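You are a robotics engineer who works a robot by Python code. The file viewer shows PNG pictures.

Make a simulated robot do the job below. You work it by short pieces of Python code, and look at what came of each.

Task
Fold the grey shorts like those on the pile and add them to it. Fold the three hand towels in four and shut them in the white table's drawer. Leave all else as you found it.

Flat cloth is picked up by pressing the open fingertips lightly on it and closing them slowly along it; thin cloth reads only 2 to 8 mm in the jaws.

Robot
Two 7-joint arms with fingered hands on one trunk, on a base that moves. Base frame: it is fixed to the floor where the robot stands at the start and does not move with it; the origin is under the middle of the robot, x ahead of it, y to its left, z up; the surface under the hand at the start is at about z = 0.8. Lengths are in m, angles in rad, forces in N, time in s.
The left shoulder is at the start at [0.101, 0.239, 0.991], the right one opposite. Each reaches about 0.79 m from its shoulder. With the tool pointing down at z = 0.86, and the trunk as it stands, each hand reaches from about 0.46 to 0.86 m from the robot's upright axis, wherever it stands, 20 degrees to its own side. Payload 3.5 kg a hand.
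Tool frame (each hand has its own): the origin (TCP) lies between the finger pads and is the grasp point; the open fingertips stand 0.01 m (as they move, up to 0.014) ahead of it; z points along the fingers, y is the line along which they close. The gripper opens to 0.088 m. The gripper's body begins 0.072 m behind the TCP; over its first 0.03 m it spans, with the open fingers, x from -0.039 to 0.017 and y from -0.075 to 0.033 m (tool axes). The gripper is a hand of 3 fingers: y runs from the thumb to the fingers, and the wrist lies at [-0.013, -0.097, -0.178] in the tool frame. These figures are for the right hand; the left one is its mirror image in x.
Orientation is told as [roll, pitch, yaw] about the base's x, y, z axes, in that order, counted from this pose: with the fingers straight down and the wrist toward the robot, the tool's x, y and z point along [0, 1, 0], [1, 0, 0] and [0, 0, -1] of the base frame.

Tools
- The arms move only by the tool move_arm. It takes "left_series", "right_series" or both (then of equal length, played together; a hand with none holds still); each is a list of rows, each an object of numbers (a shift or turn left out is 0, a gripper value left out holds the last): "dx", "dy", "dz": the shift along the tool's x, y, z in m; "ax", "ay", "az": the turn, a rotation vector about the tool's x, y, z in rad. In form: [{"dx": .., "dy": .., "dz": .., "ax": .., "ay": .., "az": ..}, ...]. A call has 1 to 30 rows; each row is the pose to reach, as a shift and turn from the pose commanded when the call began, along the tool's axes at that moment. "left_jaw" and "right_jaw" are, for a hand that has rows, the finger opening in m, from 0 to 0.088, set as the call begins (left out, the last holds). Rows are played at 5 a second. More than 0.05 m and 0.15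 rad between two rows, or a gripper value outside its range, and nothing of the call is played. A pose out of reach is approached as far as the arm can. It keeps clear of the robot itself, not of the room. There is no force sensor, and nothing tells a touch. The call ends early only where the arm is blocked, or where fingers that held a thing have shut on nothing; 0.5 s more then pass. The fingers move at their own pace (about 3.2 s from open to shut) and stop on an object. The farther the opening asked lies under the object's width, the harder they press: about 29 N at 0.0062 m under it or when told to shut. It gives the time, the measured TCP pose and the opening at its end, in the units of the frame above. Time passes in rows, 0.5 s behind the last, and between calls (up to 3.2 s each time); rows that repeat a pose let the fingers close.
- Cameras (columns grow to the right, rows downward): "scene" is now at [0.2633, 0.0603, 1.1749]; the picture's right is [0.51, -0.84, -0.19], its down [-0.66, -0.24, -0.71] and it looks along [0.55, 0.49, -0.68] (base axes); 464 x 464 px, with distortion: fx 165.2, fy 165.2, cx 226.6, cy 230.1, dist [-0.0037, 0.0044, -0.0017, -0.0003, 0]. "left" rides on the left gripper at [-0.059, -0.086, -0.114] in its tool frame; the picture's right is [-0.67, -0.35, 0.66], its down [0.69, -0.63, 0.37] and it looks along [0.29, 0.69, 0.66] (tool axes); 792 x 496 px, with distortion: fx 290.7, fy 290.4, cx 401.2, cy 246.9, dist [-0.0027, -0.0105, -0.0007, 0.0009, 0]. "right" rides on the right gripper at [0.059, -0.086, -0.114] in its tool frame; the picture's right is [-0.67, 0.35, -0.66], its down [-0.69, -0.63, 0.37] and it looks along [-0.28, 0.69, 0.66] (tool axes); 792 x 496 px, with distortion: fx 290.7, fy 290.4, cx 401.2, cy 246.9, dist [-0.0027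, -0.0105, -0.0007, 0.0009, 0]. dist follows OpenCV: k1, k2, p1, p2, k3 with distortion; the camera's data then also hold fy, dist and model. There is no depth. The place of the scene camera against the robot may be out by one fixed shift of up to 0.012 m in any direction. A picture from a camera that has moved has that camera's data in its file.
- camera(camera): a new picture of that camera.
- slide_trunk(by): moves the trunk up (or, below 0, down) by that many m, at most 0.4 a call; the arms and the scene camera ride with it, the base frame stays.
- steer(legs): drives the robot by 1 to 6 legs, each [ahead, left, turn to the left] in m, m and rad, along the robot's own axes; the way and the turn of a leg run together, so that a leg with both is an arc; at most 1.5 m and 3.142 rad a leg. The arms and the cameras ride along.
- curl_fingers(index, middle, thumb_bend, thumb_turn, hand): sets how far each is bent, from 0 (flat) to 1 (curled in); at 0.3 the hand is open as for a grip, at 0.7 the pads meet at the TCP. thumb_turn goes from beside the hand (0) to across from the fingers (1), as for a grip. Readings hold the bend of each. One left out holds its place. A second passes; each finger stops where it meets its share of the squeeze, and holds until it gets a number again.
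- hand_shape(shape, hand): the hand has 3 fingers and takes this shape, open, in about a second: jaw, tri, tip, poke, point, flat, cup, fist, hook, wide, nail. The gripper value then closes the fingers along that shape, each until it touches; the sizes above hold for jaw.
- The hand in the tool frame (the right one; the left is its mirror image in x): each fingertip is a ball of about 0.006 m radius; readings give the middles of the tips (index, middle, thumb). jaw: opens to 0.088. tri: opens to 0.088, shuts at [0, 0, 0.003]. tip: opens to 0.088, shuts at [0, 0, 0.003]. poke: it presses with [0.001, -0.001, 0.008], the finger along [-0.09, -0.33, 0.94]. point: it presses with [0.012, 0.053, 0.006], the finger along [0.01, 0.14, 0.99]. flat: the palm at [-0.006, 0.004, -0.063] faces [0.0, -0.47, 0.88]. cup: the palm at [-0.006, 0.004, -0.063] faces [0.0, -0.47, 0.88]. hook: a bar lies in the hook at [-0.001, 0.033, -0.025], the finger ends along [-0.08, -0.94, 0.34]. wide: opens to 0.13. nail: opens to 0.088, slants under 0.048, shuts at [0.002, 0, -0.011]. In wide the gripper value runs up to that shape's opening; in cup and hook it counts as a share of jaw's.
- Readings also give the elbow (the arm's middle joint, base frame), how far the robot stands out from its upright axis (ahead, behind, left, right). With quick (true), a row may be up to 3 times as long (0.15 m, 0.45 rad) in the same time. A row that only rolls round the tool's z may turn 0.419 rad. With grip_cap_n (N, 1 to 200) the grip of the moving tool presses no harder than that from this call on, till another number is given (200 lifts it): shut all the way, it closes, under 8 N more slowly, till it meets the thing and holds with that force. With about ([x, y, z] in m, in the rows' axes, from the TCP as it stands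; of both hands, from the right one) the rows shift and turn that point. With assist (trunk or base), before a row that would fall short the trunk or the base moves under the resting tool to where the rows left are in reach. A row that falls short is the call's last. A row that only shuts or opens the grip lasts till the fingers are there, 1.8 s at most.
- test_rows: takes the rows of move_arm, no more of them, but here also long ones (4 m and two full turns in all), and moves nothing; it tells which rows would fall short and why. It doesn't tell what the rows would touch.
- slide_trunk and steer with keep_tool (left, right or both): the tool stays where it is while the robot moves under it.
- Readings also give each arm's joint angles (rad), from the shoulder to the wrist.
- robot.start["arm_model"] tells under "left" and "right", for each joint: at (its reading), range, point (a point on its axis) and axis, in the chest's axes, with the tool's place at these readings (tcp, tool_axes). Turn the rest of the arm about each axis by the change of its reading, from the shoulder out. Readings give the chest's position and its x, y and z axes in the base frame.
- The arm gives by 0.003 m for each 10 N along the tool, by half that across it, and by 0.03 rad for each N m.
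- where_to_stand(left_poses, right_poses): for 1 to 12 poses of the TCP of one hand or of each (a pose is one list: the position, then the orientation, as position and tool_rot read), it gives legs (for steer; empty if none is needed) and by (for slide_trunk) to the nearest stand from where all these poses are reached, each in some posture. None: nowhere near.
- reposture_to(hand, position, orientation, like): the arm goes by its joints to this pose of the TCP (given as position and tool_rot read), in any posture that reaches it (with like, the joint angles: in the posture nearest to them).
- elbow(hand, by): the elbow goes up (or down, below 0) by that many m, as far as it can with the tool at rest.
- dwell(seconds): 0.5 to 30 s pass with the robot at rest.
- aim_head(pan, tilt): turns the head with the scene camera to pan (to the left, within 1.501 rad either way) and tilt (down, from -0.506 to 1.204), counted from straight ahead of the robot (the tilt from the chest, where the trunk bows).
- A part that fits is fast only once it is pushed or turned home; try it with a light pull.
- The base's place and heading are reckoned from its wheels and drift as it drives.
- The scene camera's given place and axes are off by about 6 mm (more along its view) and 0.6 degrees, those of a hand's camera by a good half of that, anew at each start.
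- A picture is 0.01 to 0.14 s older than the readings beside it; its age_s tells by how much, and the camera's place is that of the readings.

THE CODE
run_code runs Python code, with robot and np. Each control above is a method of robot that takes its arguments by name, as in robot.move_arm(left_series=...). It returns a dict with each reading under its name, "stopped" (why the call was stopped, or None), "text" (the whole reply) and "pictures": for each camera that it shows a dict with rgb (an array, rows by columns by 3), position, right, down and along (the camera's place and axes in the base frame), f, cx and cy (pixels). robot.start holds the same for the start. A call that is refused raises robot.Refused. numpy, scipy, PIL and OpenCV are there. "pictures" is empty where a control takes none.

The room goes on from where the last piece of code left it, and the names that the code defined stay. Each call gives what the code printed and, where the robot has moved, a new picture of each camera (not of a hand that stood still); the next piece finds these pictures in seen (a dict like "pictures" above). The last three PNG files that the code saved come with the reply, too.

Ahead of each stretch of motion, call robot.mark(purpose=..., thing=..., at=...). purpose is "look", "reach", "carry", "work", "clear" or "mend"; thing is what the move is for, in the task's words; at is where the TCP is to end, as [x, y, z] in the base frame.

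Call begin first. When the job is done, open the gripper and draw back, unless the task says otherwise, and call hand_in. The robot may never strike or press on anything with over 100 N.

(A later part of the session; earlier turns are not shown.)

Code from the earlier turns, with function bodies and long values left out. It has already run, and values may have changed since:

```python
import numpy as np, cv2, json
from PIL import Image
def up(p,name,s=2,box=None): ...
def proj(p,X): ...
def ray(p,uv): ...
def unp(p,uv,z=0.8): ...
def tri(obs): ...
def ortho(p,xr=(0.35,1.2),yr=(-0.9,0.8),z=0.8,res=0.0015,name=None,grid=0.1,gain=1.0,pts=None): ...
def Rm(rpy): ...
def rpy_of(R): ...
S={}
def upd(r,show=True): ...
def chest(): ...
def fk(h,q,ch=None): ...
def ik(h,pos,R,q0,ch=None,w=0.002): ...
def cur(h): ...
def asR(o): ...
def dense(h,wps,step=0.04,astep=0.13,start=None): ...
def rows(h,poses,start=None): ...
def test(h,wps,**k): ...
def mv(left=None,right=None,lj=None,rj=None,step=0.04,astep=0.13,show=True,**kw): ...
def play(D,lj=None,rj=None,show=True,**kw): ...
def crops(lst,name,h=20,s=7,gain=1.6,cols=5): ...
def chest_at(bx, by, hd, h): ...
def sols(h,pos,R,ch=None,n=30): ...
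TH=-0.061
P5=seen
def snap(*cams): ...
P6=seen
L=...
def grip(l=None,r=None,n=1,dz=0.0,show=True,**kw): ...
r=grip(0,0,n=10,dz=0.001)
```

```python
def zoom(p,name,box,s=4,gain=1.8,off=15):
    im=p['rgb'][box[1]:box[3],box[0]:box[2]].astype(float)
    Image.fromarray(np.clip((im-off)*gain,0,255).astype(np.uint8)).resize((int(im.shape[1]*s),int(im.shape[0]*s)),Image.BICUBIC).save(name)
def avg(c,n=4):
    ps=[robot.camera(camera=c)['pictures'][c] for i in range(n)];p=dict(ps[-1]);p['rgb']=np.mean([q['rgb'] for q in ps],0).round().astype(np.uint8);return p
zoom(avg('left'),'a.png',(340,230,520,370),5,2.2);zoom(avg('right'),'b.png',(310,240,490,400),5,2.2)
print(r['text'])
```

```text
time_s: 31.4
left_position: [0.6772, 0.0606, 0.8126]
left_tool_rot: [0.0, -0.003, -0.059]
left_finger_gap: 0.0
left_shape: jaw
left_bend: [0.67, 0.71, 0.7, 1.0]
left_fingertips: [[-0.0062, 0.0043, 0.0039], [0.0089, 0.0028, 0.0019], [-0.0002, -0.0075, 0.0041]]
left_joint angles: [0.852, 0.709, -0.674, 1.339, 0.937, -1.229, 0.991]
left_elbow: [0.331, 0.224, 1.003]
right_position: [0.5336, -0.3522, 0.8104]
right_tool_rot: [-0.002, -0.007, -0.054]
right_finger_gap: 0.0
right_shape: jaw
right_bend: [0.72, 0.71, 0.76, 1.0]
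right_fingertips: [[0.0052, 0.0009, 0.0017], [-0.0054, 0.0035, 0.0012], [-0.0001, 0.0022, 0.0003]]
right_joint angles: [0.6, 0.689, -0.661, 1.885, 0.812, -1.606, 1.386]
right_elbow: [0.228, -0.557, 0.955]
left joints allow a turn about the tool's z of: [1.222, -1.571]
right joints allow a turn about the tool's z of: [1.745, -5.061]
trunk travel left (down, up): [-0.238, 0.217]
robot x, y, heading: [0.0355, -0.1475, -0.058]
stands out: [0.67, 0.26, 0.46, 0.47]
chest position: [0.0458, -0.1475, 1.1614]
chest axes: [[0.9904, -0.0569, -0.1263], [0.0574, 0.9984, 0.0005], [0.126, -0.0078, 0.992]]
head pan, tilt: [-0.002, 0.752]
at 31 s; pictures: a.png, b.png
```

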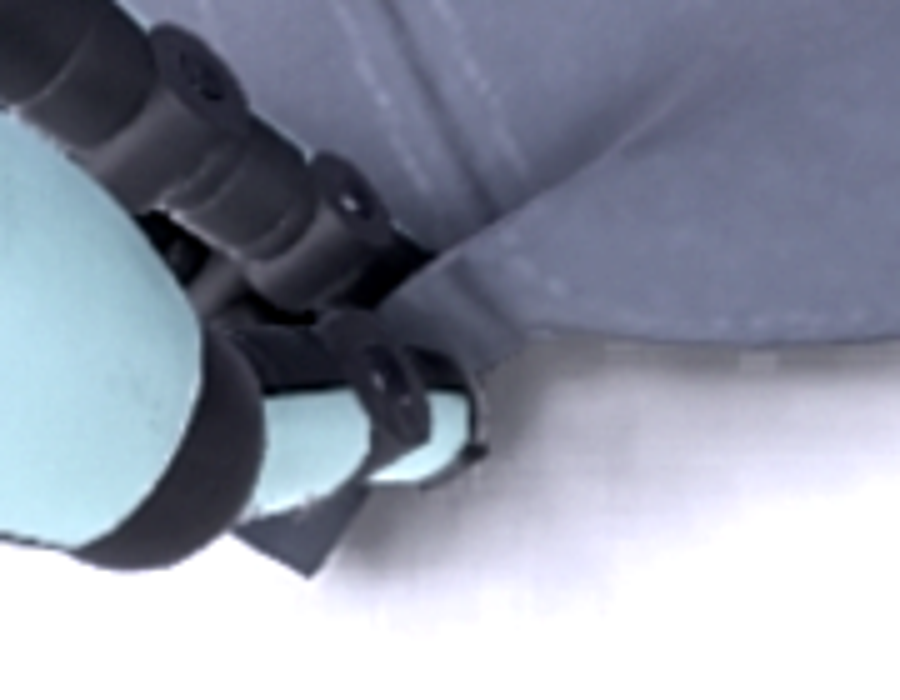

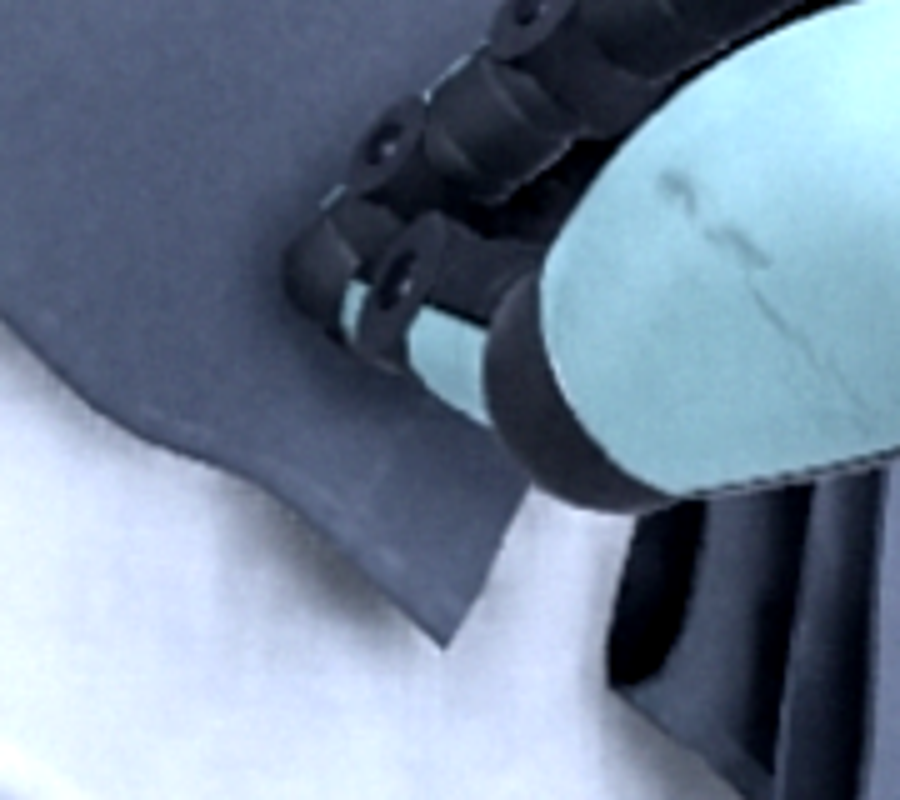

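```python
P7=snap('right')
print(unp(P7['right'],[(399,369),(360,336),(335,326),(300,295)],0.803))
c=unp(P7['right'],[(399,369)],0.803)[0]
tx=c[0]+0.002+0.008+0.026;ty=c[1]+0.024
robot.mark(purpose='mend',thing='grey shorts',at=[tx,ty,0.809])
p,_=cur('right')
mv(right=[([p[0],p[1],0.824],None)],show=False)
mv(right=[([tx,ty,0.826],[0,-0.03,TH]),([tx,ty,0.826],None),([tx,ty,0.826],None),([tx,ty,0.824],None),([tx,ty,0.822],None),([tx,ty,0.82],None),([tx,ty,0.809],None,0.006)],rj=0.04)
print(S['right_fingertips'])
```

```text
[[ 0.5093 -0.3762  0.803 ]
 [ 0.5108 -0.3483  0.803 ]
 [ 0.5074 -0.3346  0.803 ]
 [ 0.5092 -0.3132  0.803 ]]
t 34.8 stopped None
  left [0.6771, 0.0607, 0.8126] [0.0, -0.005, -0.059] gap 0.0 q [0.852, 0.709, -0.674, 1.339, 0.935, -1.229, 0.991] elb [0.331, 0.224, 1.003]
  right [0.5455, -0.3514, 0.8115] [0.005, -0.03, -0.061] gap 0.04 q [0.614, 0.675, -0.658, 1.85, 0.784, -1.569, 1.367] elb [0.232, -0.553, 0.955]
  base [0.0355, -0.1475, -0.058] trunk [-0.238, 0.217] chest [0.0455, -0.1472, 1.1614] [0.9904, -0.0569, -0.1259] out [0.67, 0.26, 0.46, 0.47]
[[0.005, 0.0252, 0.004], [-0.009, 0.0263, 0.0037], [-0.0003, -0.0265, 0.0025]]
at 35 s; pictures: scene, right
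```

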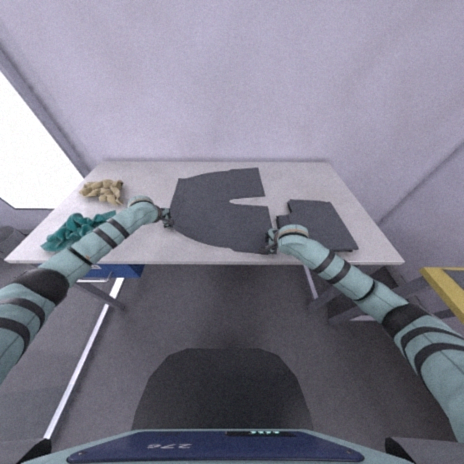

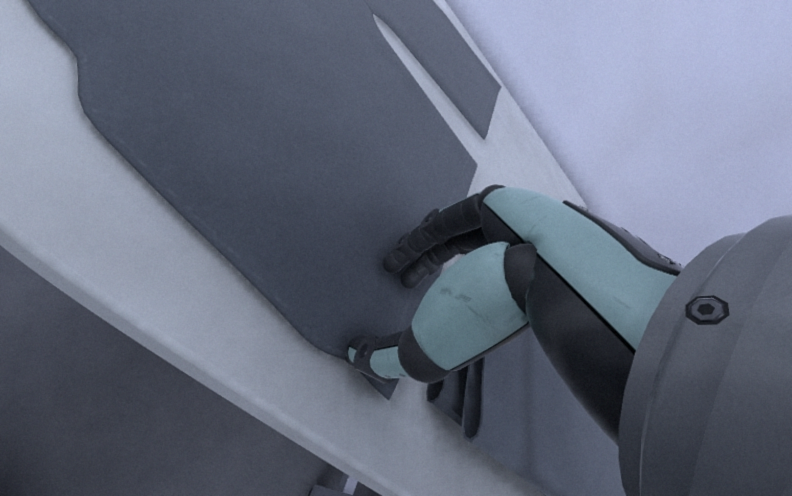

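```python
r=grip(r=0,n=8,dz=0.0015)
print(S['right_fingertips'],S['right_bend'])
zoom(avg('right'),'b.png',(310,240,490,400),5,2.2)
```

```text
t 38.5 stopped None
  left [0.6772, 0.0607, 0.8126] [0.0, -0.005, -0.059] gap 0.0 q [0.852, 0.709, -0.674, 1.339, 0.935, -1.229, 0.991] elb [0.331, 0.224, 1.003]
  right [0.5461, -0.3508, 0.8115] [0.007, -0.033, -0.059] gap 0.0 q [0.614, 0.674, -0.658, 1.848, 0.78, -1.566, 1.367] elb [0.232, -0.552, 0.954]
  base [0.0355, -0.1475, -0.058] trunk [-0.238, 0.217] chest [0.0455, -0.1471, 1.1614] [0.9904, -0.0569, -0.1259] out [0.67, 0.26, 0.46, 0.47]
[[0.0052, 0.002, 0.0034], [-0.0068, 0.0041, 0.0031], [-0.002, -0.0089, 0.0018]] [0.7, 0.71, 0.67, 1.0]
at 39 s; pictures: scene, right, b.png
```

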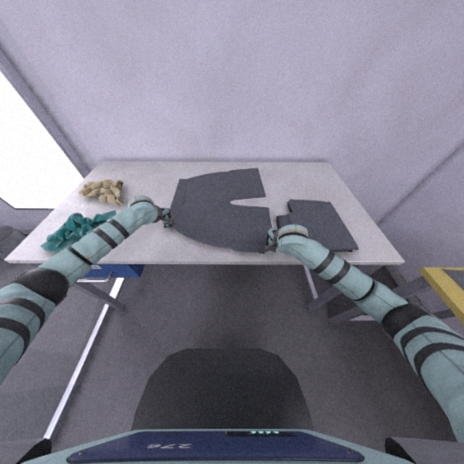

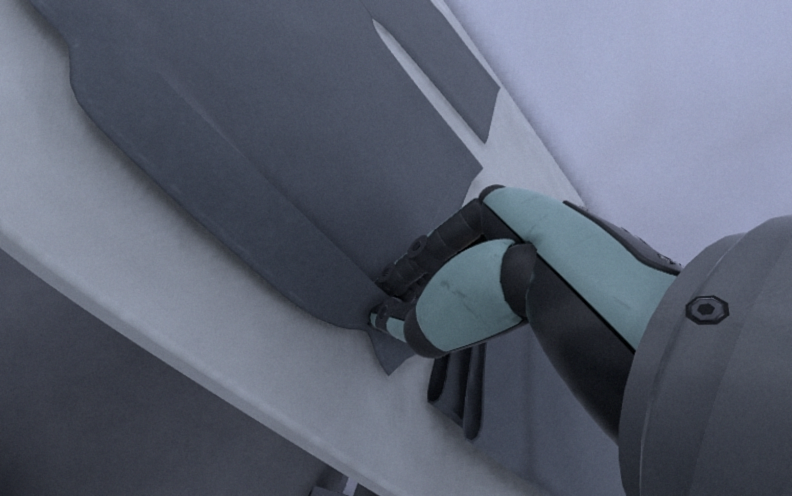

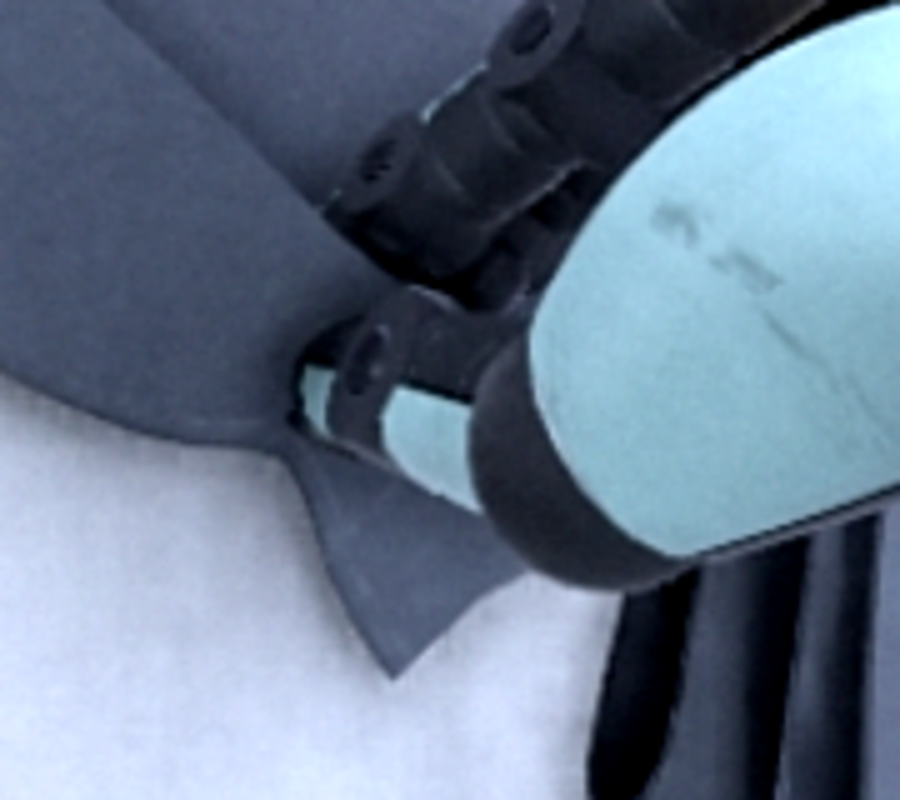

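```python
robot.mark(purpose='work',thing='grey shorts',at=[0.46,-0.33,1.08])
r=mv(left=[([0.675,0.062,0.83],[0,0,TH],0.01),([0.645,0.068,0.88],None,0.02)],right=[([0.545,-0.35,0.835],[0,-0.03,TH],0.012),([0.53,-0.343,0.92],None,0.03)])
print(S['left_fingertips'],S['right_fingertips'])
```

```text
t 40.8 stopped None
  left [0.6435, 0.0697, 0.8778] [0.002, 0.0, -0.058] gap 0.0 q [0.824, 0.848, -0.606, 1.637, 1.087, -1.475, 1.148] elb [0.318, 0.261, 1.023]
  right [0.5292, -0.3436, 0.9165] [-0.003, -0.03, -0.068] gap 0.0 q [0.731, 0.71, -0.543, 2.077, 1.126, -2.014, 1.583] elb [0.26, -0.558, 0.983]
  base [0.0355, -0.1475, -0.058] trunk [-0.238, 0.217] chest [0.0481, -0.1469, 1.1614] [0.9901, -0.0569, -0.1282] out [0.63, 0.26, 0.5, 0.47]
[[-0.0062, 0.0043, 0.0039], [0.0089, 0.0028, 0.0019], [-0.0002, -0.0075, 0.0041]] [[0.0052, 0.002, 0.0034], [-0.007, 0.0048, 0.0035], [-0.0015, -0.0064, 0.0005]]
at 41 s; pictures: scene, right, left
```

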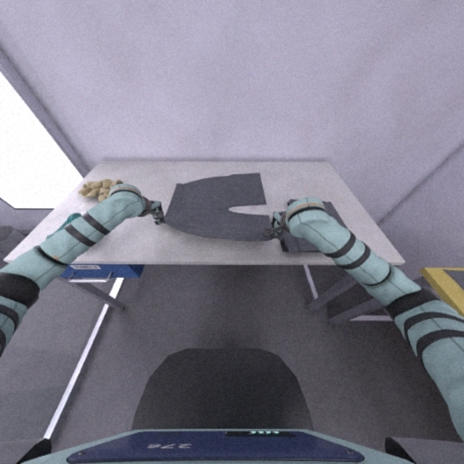

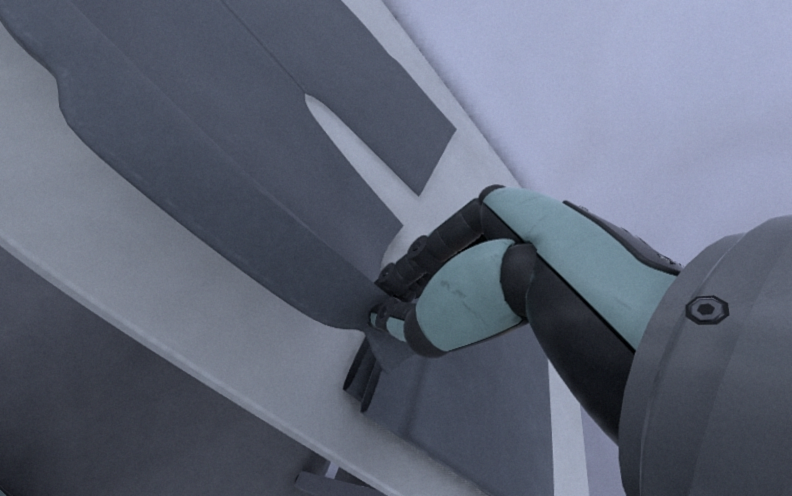

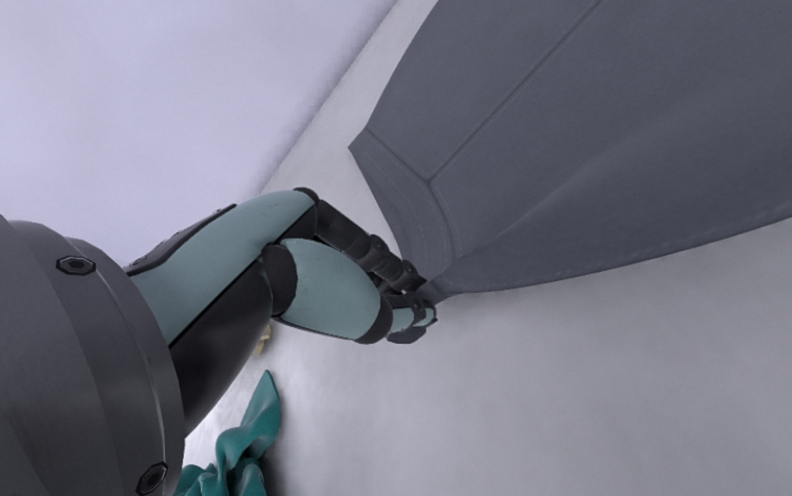

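```python
t=robot.test_rows(left_series=rows('left',dense('left',[([0.525,0.08,0.965],[0,-0.1,TH])],0.1)),right_series=rows('right',dense('right',[([0.465,-0.328,1.07],[0,-0.15,TH])],0.1)))
print(t['text'])
if 'every row' in t['text']:
    r=mv(left=[([0.525,0.08,0.965],[0,-0.1,TH])],right=[([0.465,-0.328,1.07],[0,-0.15,TH])],step=0.02)
    P8=snap();ortho(P8['scene'],xr=(0.4,1.2),yr=(-0.75,0.3),z=0.803,res=0.001,name='a.png',gain=1.2)
    ortho(P8['right'],xr=(0.4,1.2),yr=(-0.75,0.3),z=0.803,res=0.001,name='b.png',gain=1.2)
    ortho(P8['left'],xr=(0.4,1.2),yr=(-0.75,0.3),z=0.803,res=0.001,name='c.png',gain=1.2)
```

```text
every row is in reach
left fingertips at the last pose, as now bent (base frame): [[0.531, 0.074, 0.961], [0.53, 0.089, 0.963], [0.518, 0.079, 0.961]]
right fingertips at the last pose, as now bent (base frame): [[0.468, -0.323, 1.067], [0.471, -0.335, 1.068], [0.459, -0.33, 1.068]]
t 43.5 stopped None
  left [0.526, 0.0799, 0.965] [-0.002, -0.098, -0.059] gap 0.0 q [0.653, 1.161, -0.45, 2.267, 1.257, -1.717, 1.529] elb [0.259, 0.335, 1.067]
  right [0.466, -0.3278, 1.0689] [-0.004, -0.141, -0.059] gap 0.0 q [1.115, 0.941, -0.553, 2.405, 1.819, -2.482, 2.227] elb [0.307, -0.586, 1.103]
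  base [0.0354, -0.1475, -0.058] trunk [-0.238, 0.217] chest [0.0477, -0.1467, 1.1618] [0.9902, -0.0569, -0.1276] out [0.51, 0.26, 0.57, 0.5]
at 44 s; pictures: scene, right, left, a.png, b.png, c.png
```

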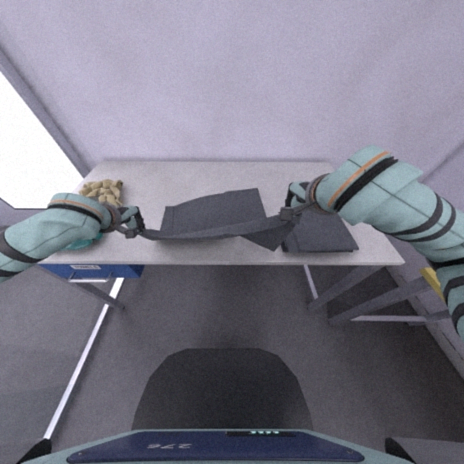

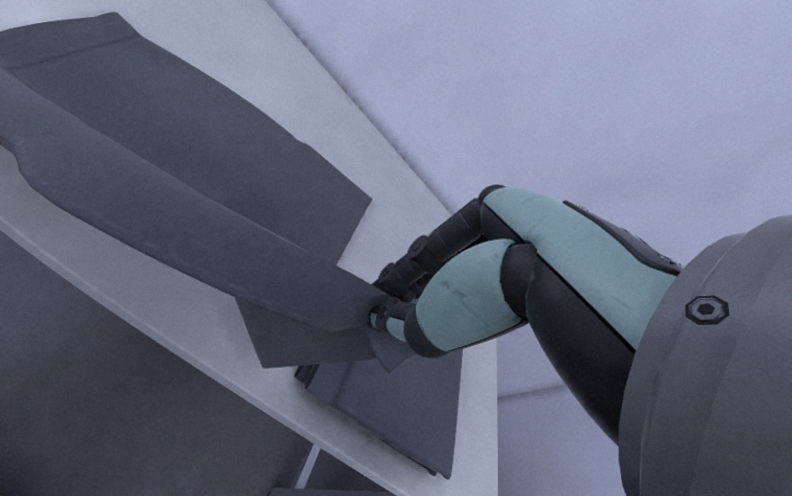

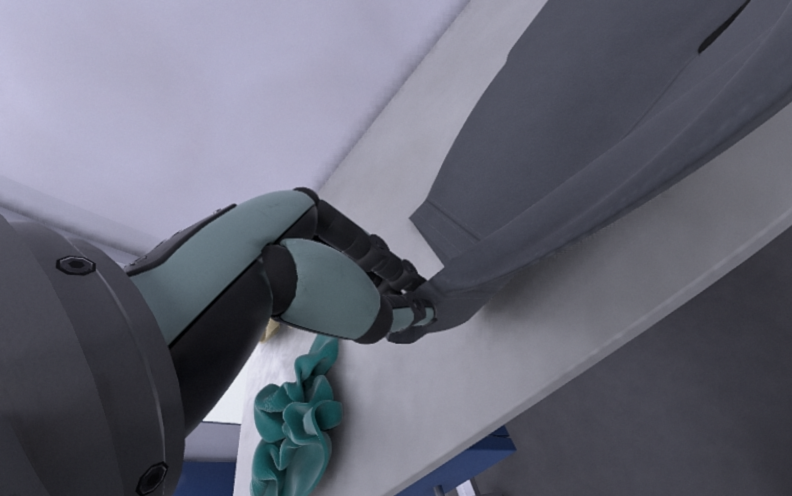

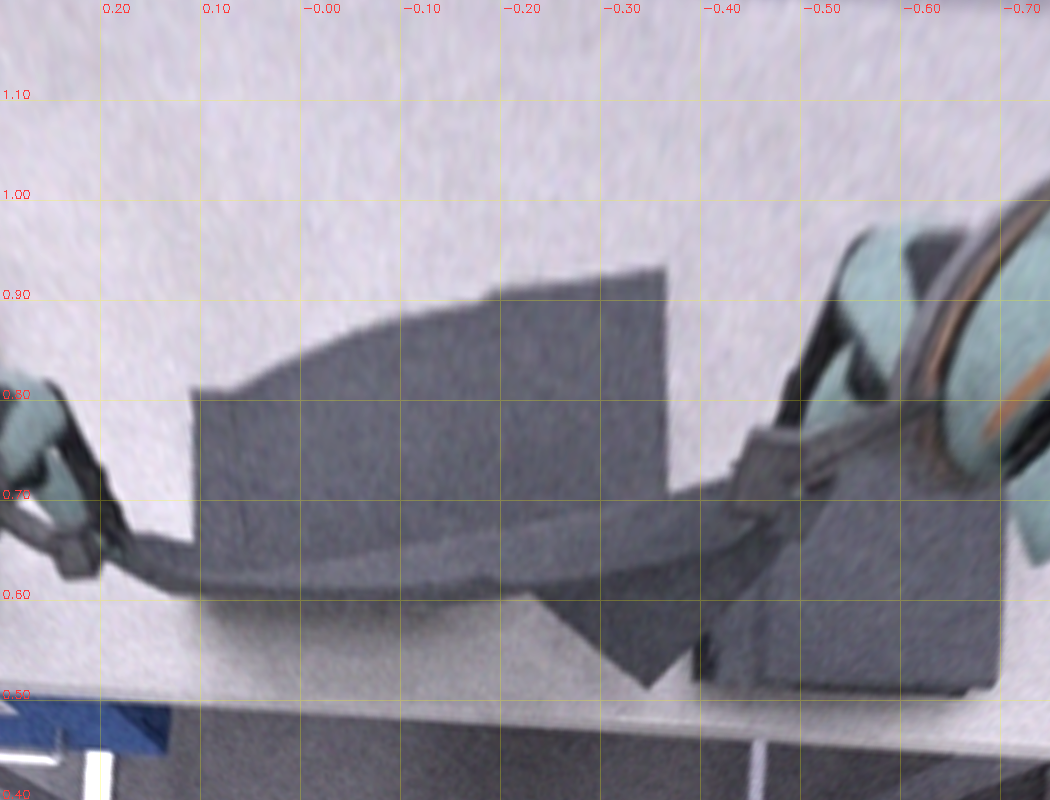

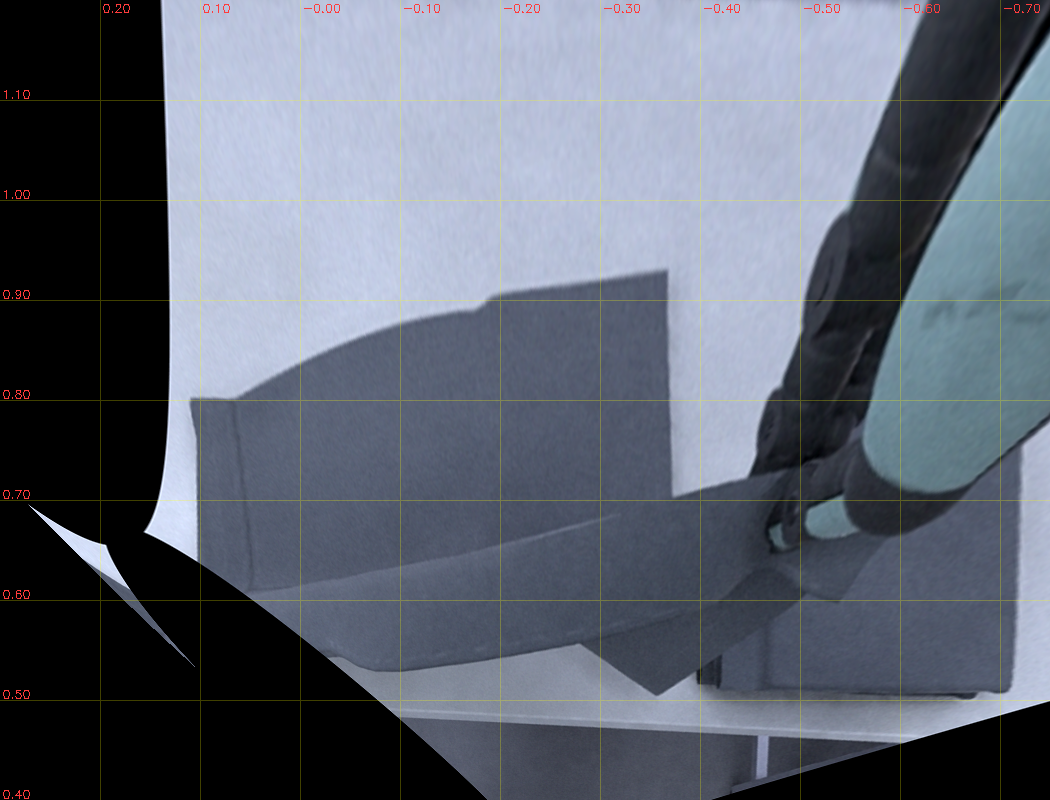

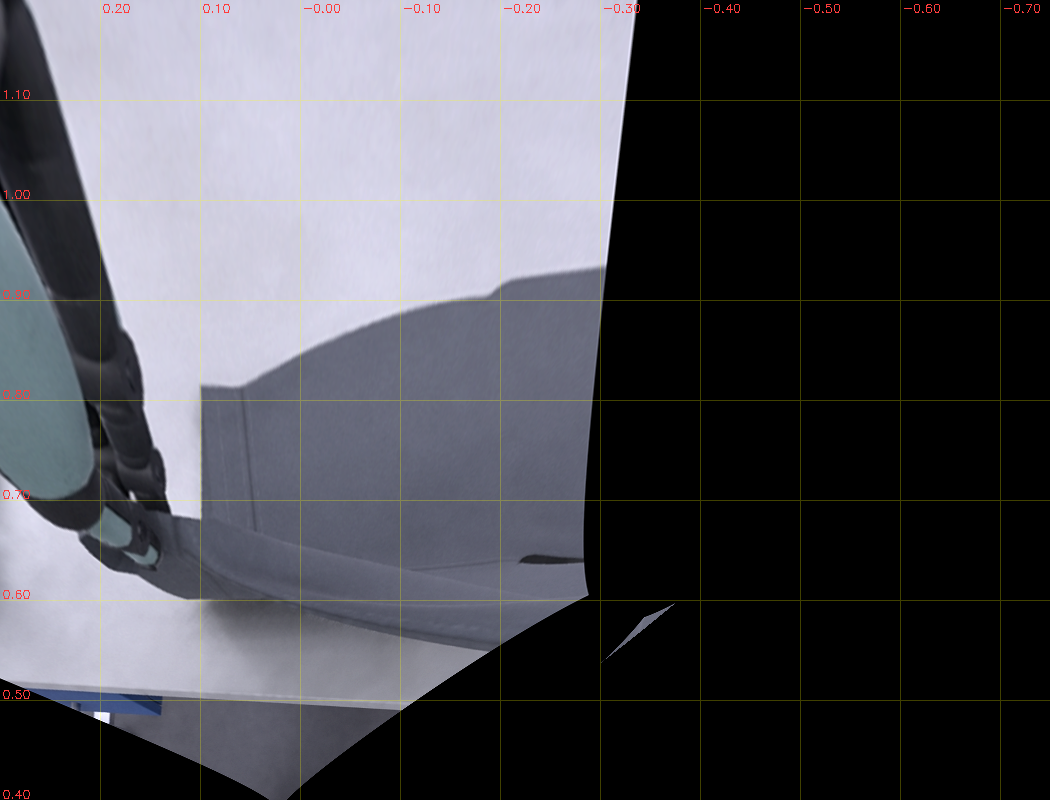

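```python
print(P5['scene']['position'],P6['scene']['position'])
for a,b in(((187,363),(180,349)),((261,362),(265,349)),((135,420),(134,415))):
    print(tri([(P5['scene'],a),(P6['scene'],b)]))
for z in(0.2,0.3,0.5,0.7): print(z,unp(P5['scene'],[(187,363),(261,362)],z).tolist(),unp(P6['scene'],[(180,349),(265,349)],z).tolist())
print(unp(P8['right'],[(372,199),(116,12)],0.805),unp(P8['left'],[(409,218)],0.81))
```

```text
[ 0.1308 -0.1506  1.5163] [ 0.1892 -0.1553  1.3495]
(array([ 0.2425, -0.0028,  0.6819]), [0.0026, 0.0026])
(array([ 0.2245, -0.2837,  0.7133]), [0.0057, 0.0057])
(array([0.1008, 0.1404, 0.6479]), [0.0244, 0.0244])
0.2 [[0.3096, 0.0859, 0.2], [0.2873, -0.3779, 0.2]] [[0.2782, 0.1036, 0.2], [0.2499, -0.3773, 0.2]]
0.3 [[0.296, 0.068, 0.3], [0.2754, -0.3606, 0.3]] [[0.2704, 0.0811, 0.3], [0.2446, -0.358, 0.3]]
0.5 [[0.2689, 0.032, 0.5], [0.2516, -0.3261, 0.5]] [[0.255, 0.0361, 0.5], [0.234, -0.3194, 0.5]]
0.7 [[0.2417, -0.0039, 0.7], [0.2278, -0.2916, 0.7]] [[0.2395, -0.009, 0.7], [0.2235, -0.2807, 0.7]]
[[ 0.9257 -0.3667  0.805 ]
 [ 0.799   0.1072  0.805 ]] [[0.8021 0.0974 0.81  ]]
at 44 s; pictures: none, as the robot has not moved
```

```python
robot.mark(purpose='work',thing='grey shorts',at=[0.89,-0.339,0.83])
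mv(left=[([0.505,0.084,0.945],[0,0,TH])],right=[([0.475,-0.332,1.06],[0,-0.1,TH])],step=0.015,show=False)
upd(robot.steer(legs=[[0.175,0,0]]))
P9=snap();ortho(P9['scene'],xr=(0.4,1.1),yr=(-0.75,0.3),z=0.803,res=0.001,name='a.png',gain=1.2)
```

```text
t 47.2 stopped None
  left [0.6816, 0.0744, 0.9435] [-0.003, 0.004, -0.061] gap 0.0 q [0.627, 1.183, -0.471, 2.274, 1.33, -1.733, 1.541] elb [0.427, 0.33, 1.068]
  right [0.6515, -0.3418, 1.0592] [0.004, -0.106, -0.061] gap 0.0 q [1.068, 0.916, -0.518, 2.356, 1.784, -2.456, 2.145] elb [0.479, -0.594, 1.089]
  base [0.2095, -0.157, -0.058] trunk [-0.238, 0.216] chest [0.2241, -0.1561, 1.1617] [0.9899, -0.0576, -0.1293] out [0.5, 0.26, 0.57, 0.5]
at 47 s; pictures: scene, right, left, a.png
```

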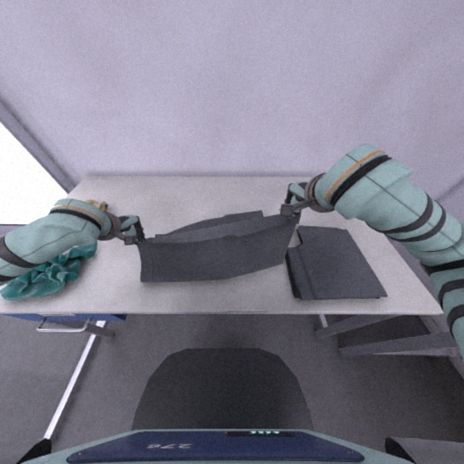

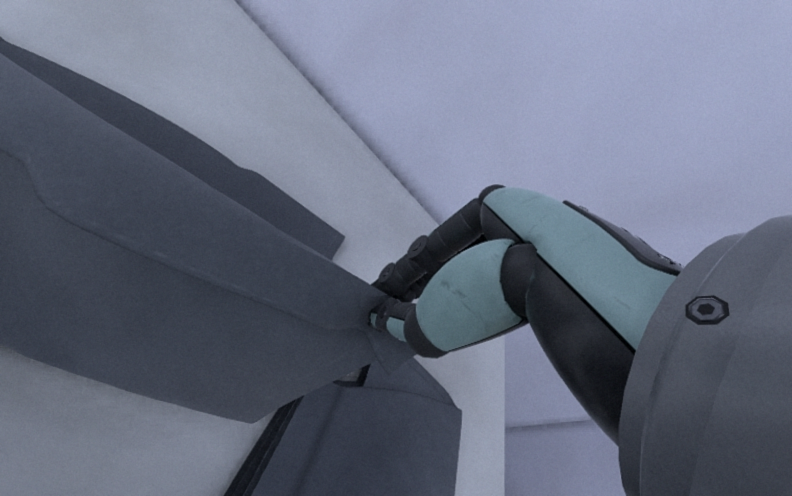

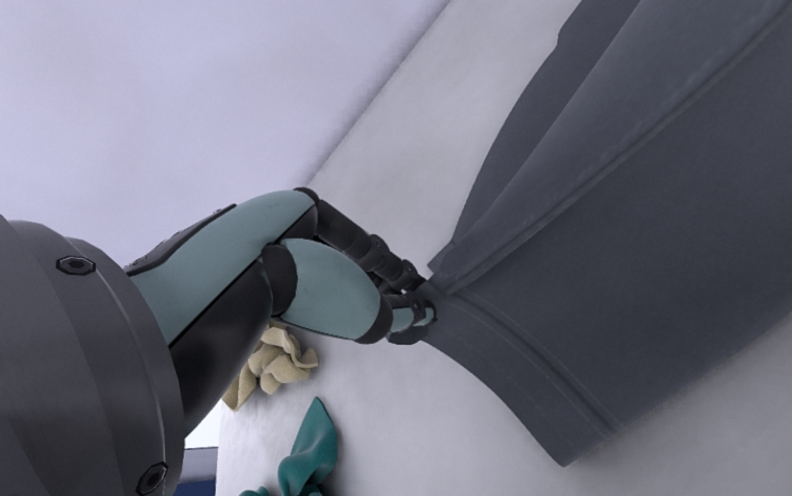

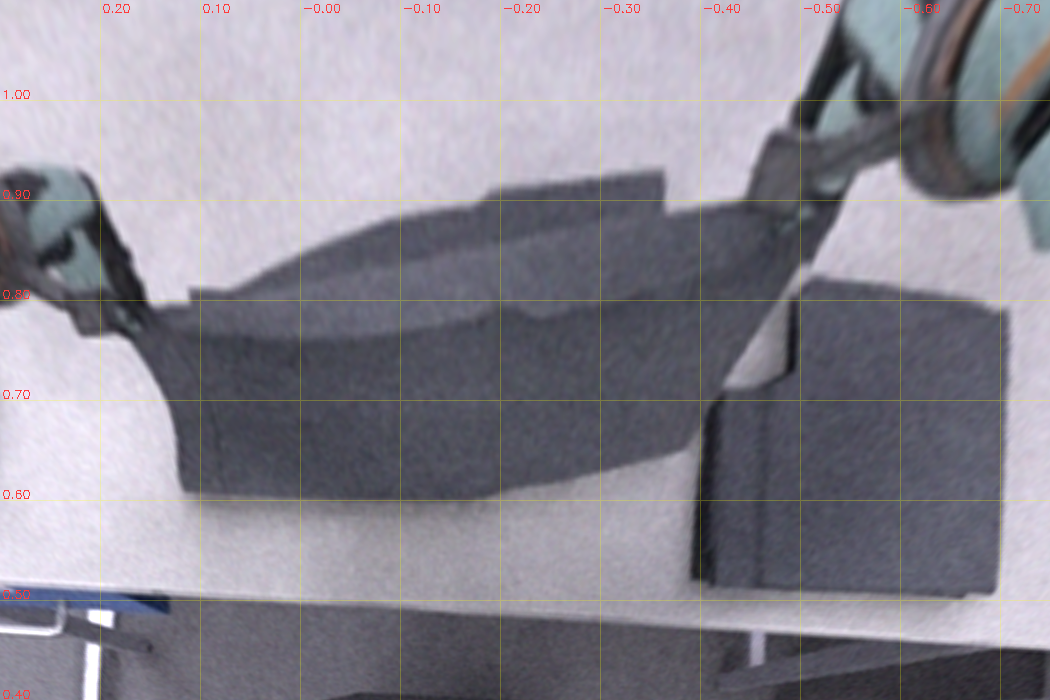

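```python
print(unp(P9['right'],[(345,236)],0.805),unp(P9['left'],[(427,264)],0.81))
Lw=[([0.715,0.074,0.915],[0,0.1,TH]),([0.75,0.075,0.87],[0,0.2,TH]),([0.772,0.076,0.83],[0,0.3,TH])]
Rw=[([0.745,-0.341,0.995],[0,0,TH]),([0.83,-0.34,0.912],[0,0.03,TH]),([0.885,-0.339,0.832],[0,0.05,TH])]
t=robot.test_rows(left_series=rows('left',dense('left',Lw,0.2)),right_series=rows('right',dense('right',Rw,0.2)))
print(t['text'])
if 'every row' in t['text']:
    D={'left':dense('left',[(a,b,0.0115) for a,b in Lw]),'right':dense('right',[(a,b,0.028) for a,b in Rw])}
    print(len(D['left']),len(D['right']))
    r=play(D)
    P10=snap();ortho(P10['scene'],xr=(0.4,1.1),yr=(-0.75,0.3),z=0.808,res=0.001,name='a.png',gain=1.2)
```

```text
[[ 0.927  -0.3658  0.805 ]] [[0.806  0.0984 0.81  ]]
every row is in reach
left fingertips at the last pose, as now bent (base frame): [[0.774, 0.07, 0.826], [0.773, 0.085, 0.829], [0.762, 0.076, 0.831]]
right fingertips at the last pose, as now bent (base frame): [[0.886, -0.334, 0.831], [0.887, -0.346, 0.831], [0.877, -0.341, 0.834]]
13 14
t 53.5 stopped None
  left [0.7697, 0.0762, 0.8316] [0.0, 0.295, -0.061] gap 0.0 q [0.815, 0.86, -0.656, 1.56, 1.356, -1.637, 1.136] elb [0.49, 0.254, 1.023]
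  right [0.8834, -0.3387, 0.8339] [-0.002, 0.047, -0.061] gap 0.0 q [1.101, 0.379, -0.621, 0.934, 0.869, -1.302, 0.946] elb [0.524, -0.452, 1.024]
  base [0.2094, -0.1569, -0.058] trunk [-0.238, 0.216] chest [0.2224, -0.1558, 1.1619] [0.9901, -0.0576, -0.1276] out [0.72, 0.26, 0.5, 0.36]
at 54 s; pictures: scene, right, left, a.png
```

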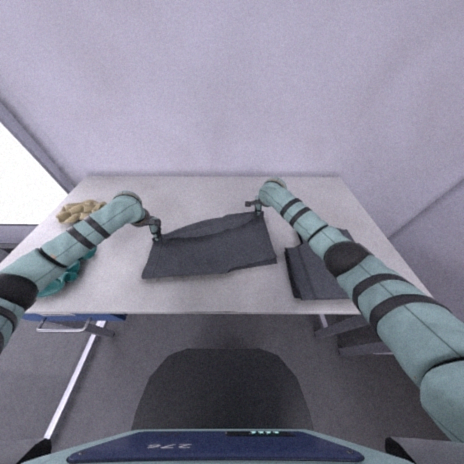

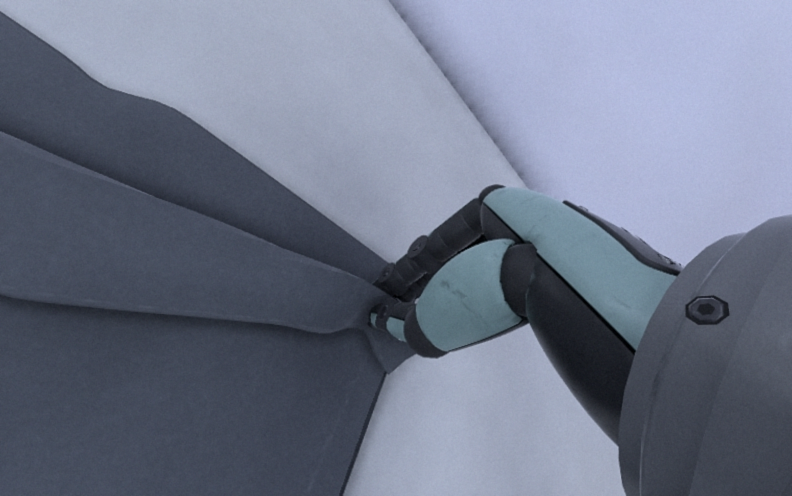

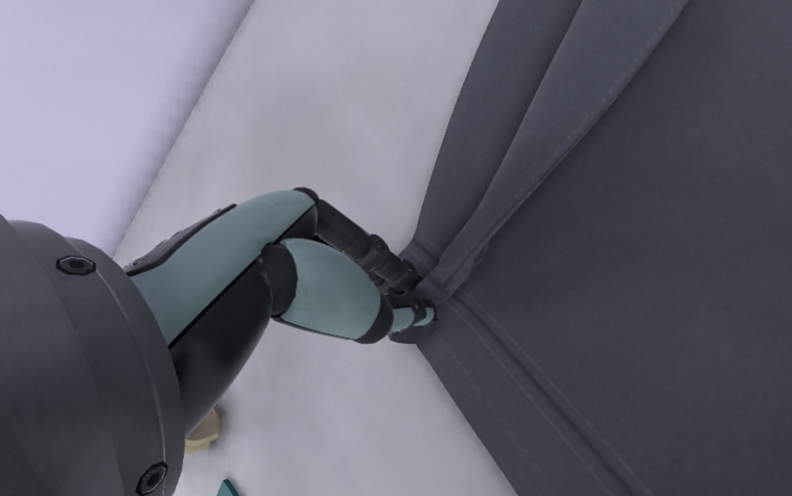

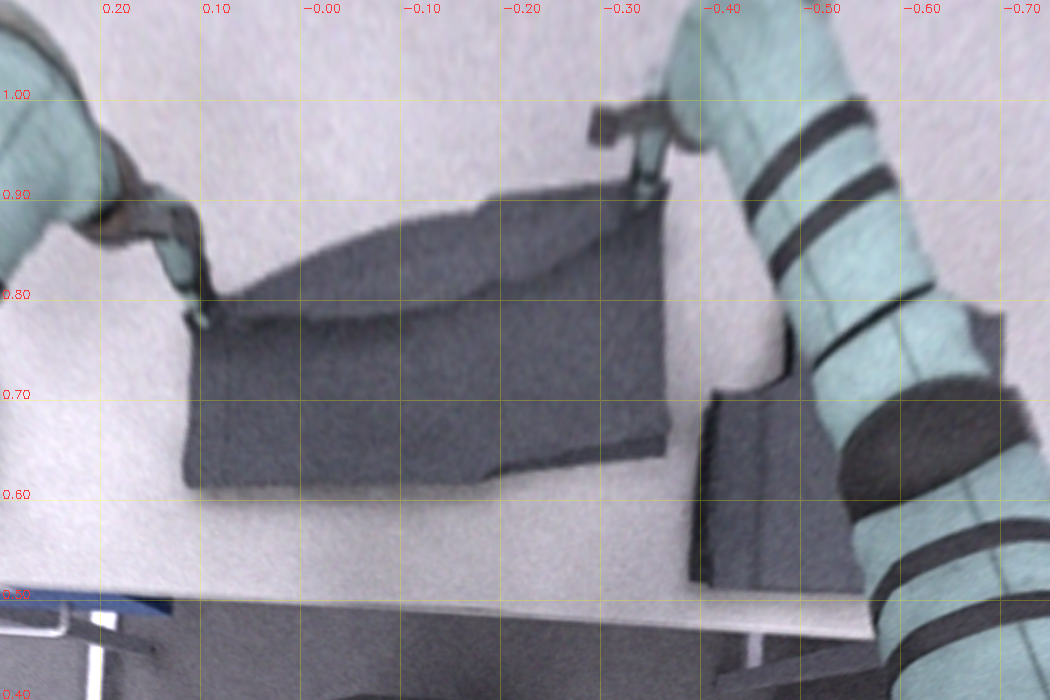

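```python
robot.mark(purpose='clear',thing='grey shorts',at=[0.875,-0.339,0.83])
mv(left=[([0.763,0.076,0.83],None)]*1,right=[([0.873,-0.339,0.83],None)],show=False)
grip(0.05,0.06,n=10)
P10=snap();ortho(P10['scene'],xr=(0.4,1.1),yr=(-0.75,0.3),z=0.808,res=0.001,name='a.png',gain=1.2)
```

```text
t 57.1 stopped None
  left [0.7644, 0.076, 0.8296] [0.0, 0.295, -0.061] gap 0.0506 q [0.801, 0.867, -0.658, 1.587, 1.354, -1.637, 1.15] elb [0.487, 0.257, 1.0221]
  right [0.8731, -0.3391, 0.83] [-0.002, 0.049, -0.063] gap 0.0591 q [1.059, 0.398, -0.62, 1.012, 0.864, -1.339, 0.984] elb [0.517, -0.461, 1.015]
  base [0.2094, -0.157, -0.058] trunk [-0.238, 0.216] chest [0.2228, -0.1557, 1.1619] [0.9901, -0.0576, -0.128] out [0.73, 0.26, 0.51, 0.36]
at 57 s; pictures: scene, right, left, a.png
```

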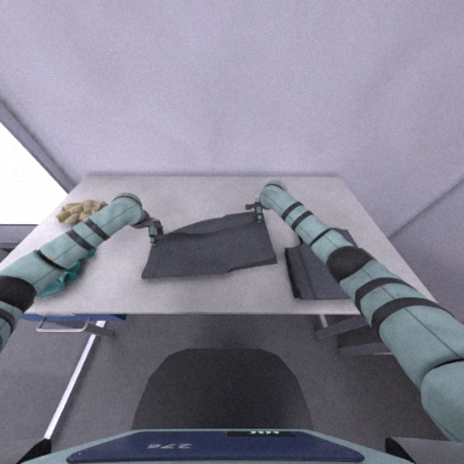

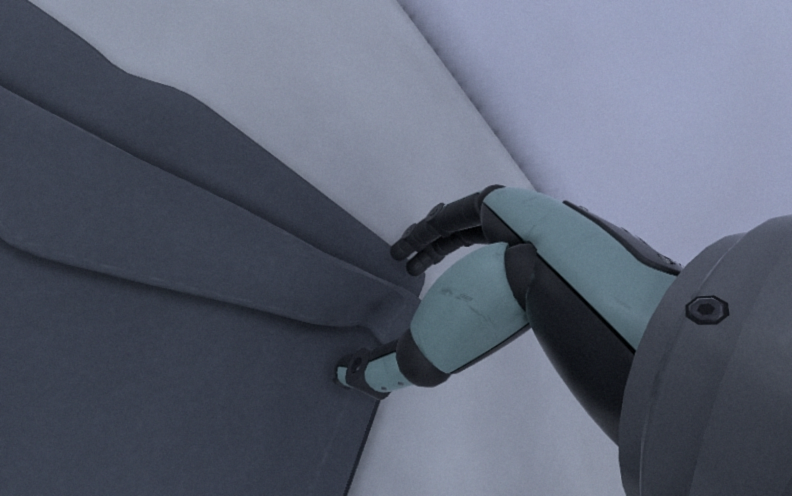

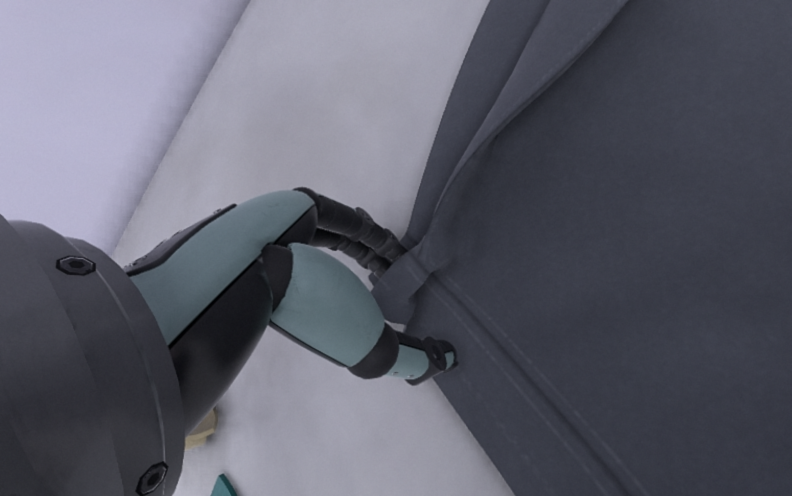

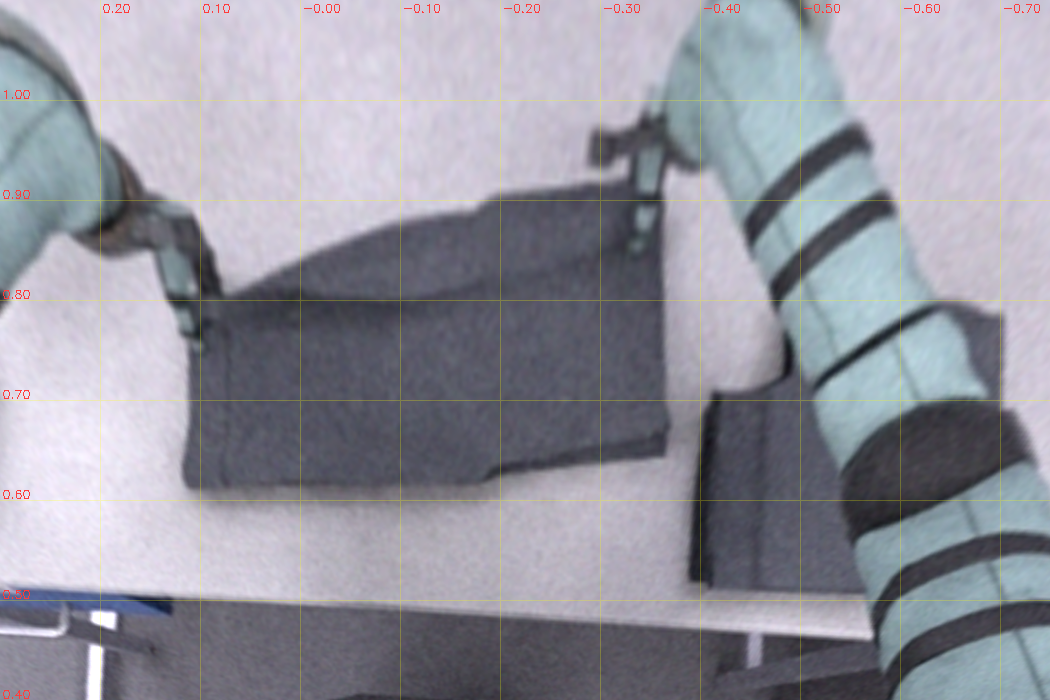

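```python
ortho(P10['right'],xr=(0.65,1.0),yr=(-0.45,0.1),z=0.818,res=0.0006,name='a.png',gain=2,grid=0.05)
ortho(P10['left'],xr=(0.65,1.0),yr=(-0.35,0.2),z=0.818,res=0.0006,name='b.png',gain=2,grid=0.05)
zoom(avg('left'),'c.png',(330,100,600,380),3.5,2.2)
```

```text
at 57 s; pictures: a.png, b.png, c.png
```

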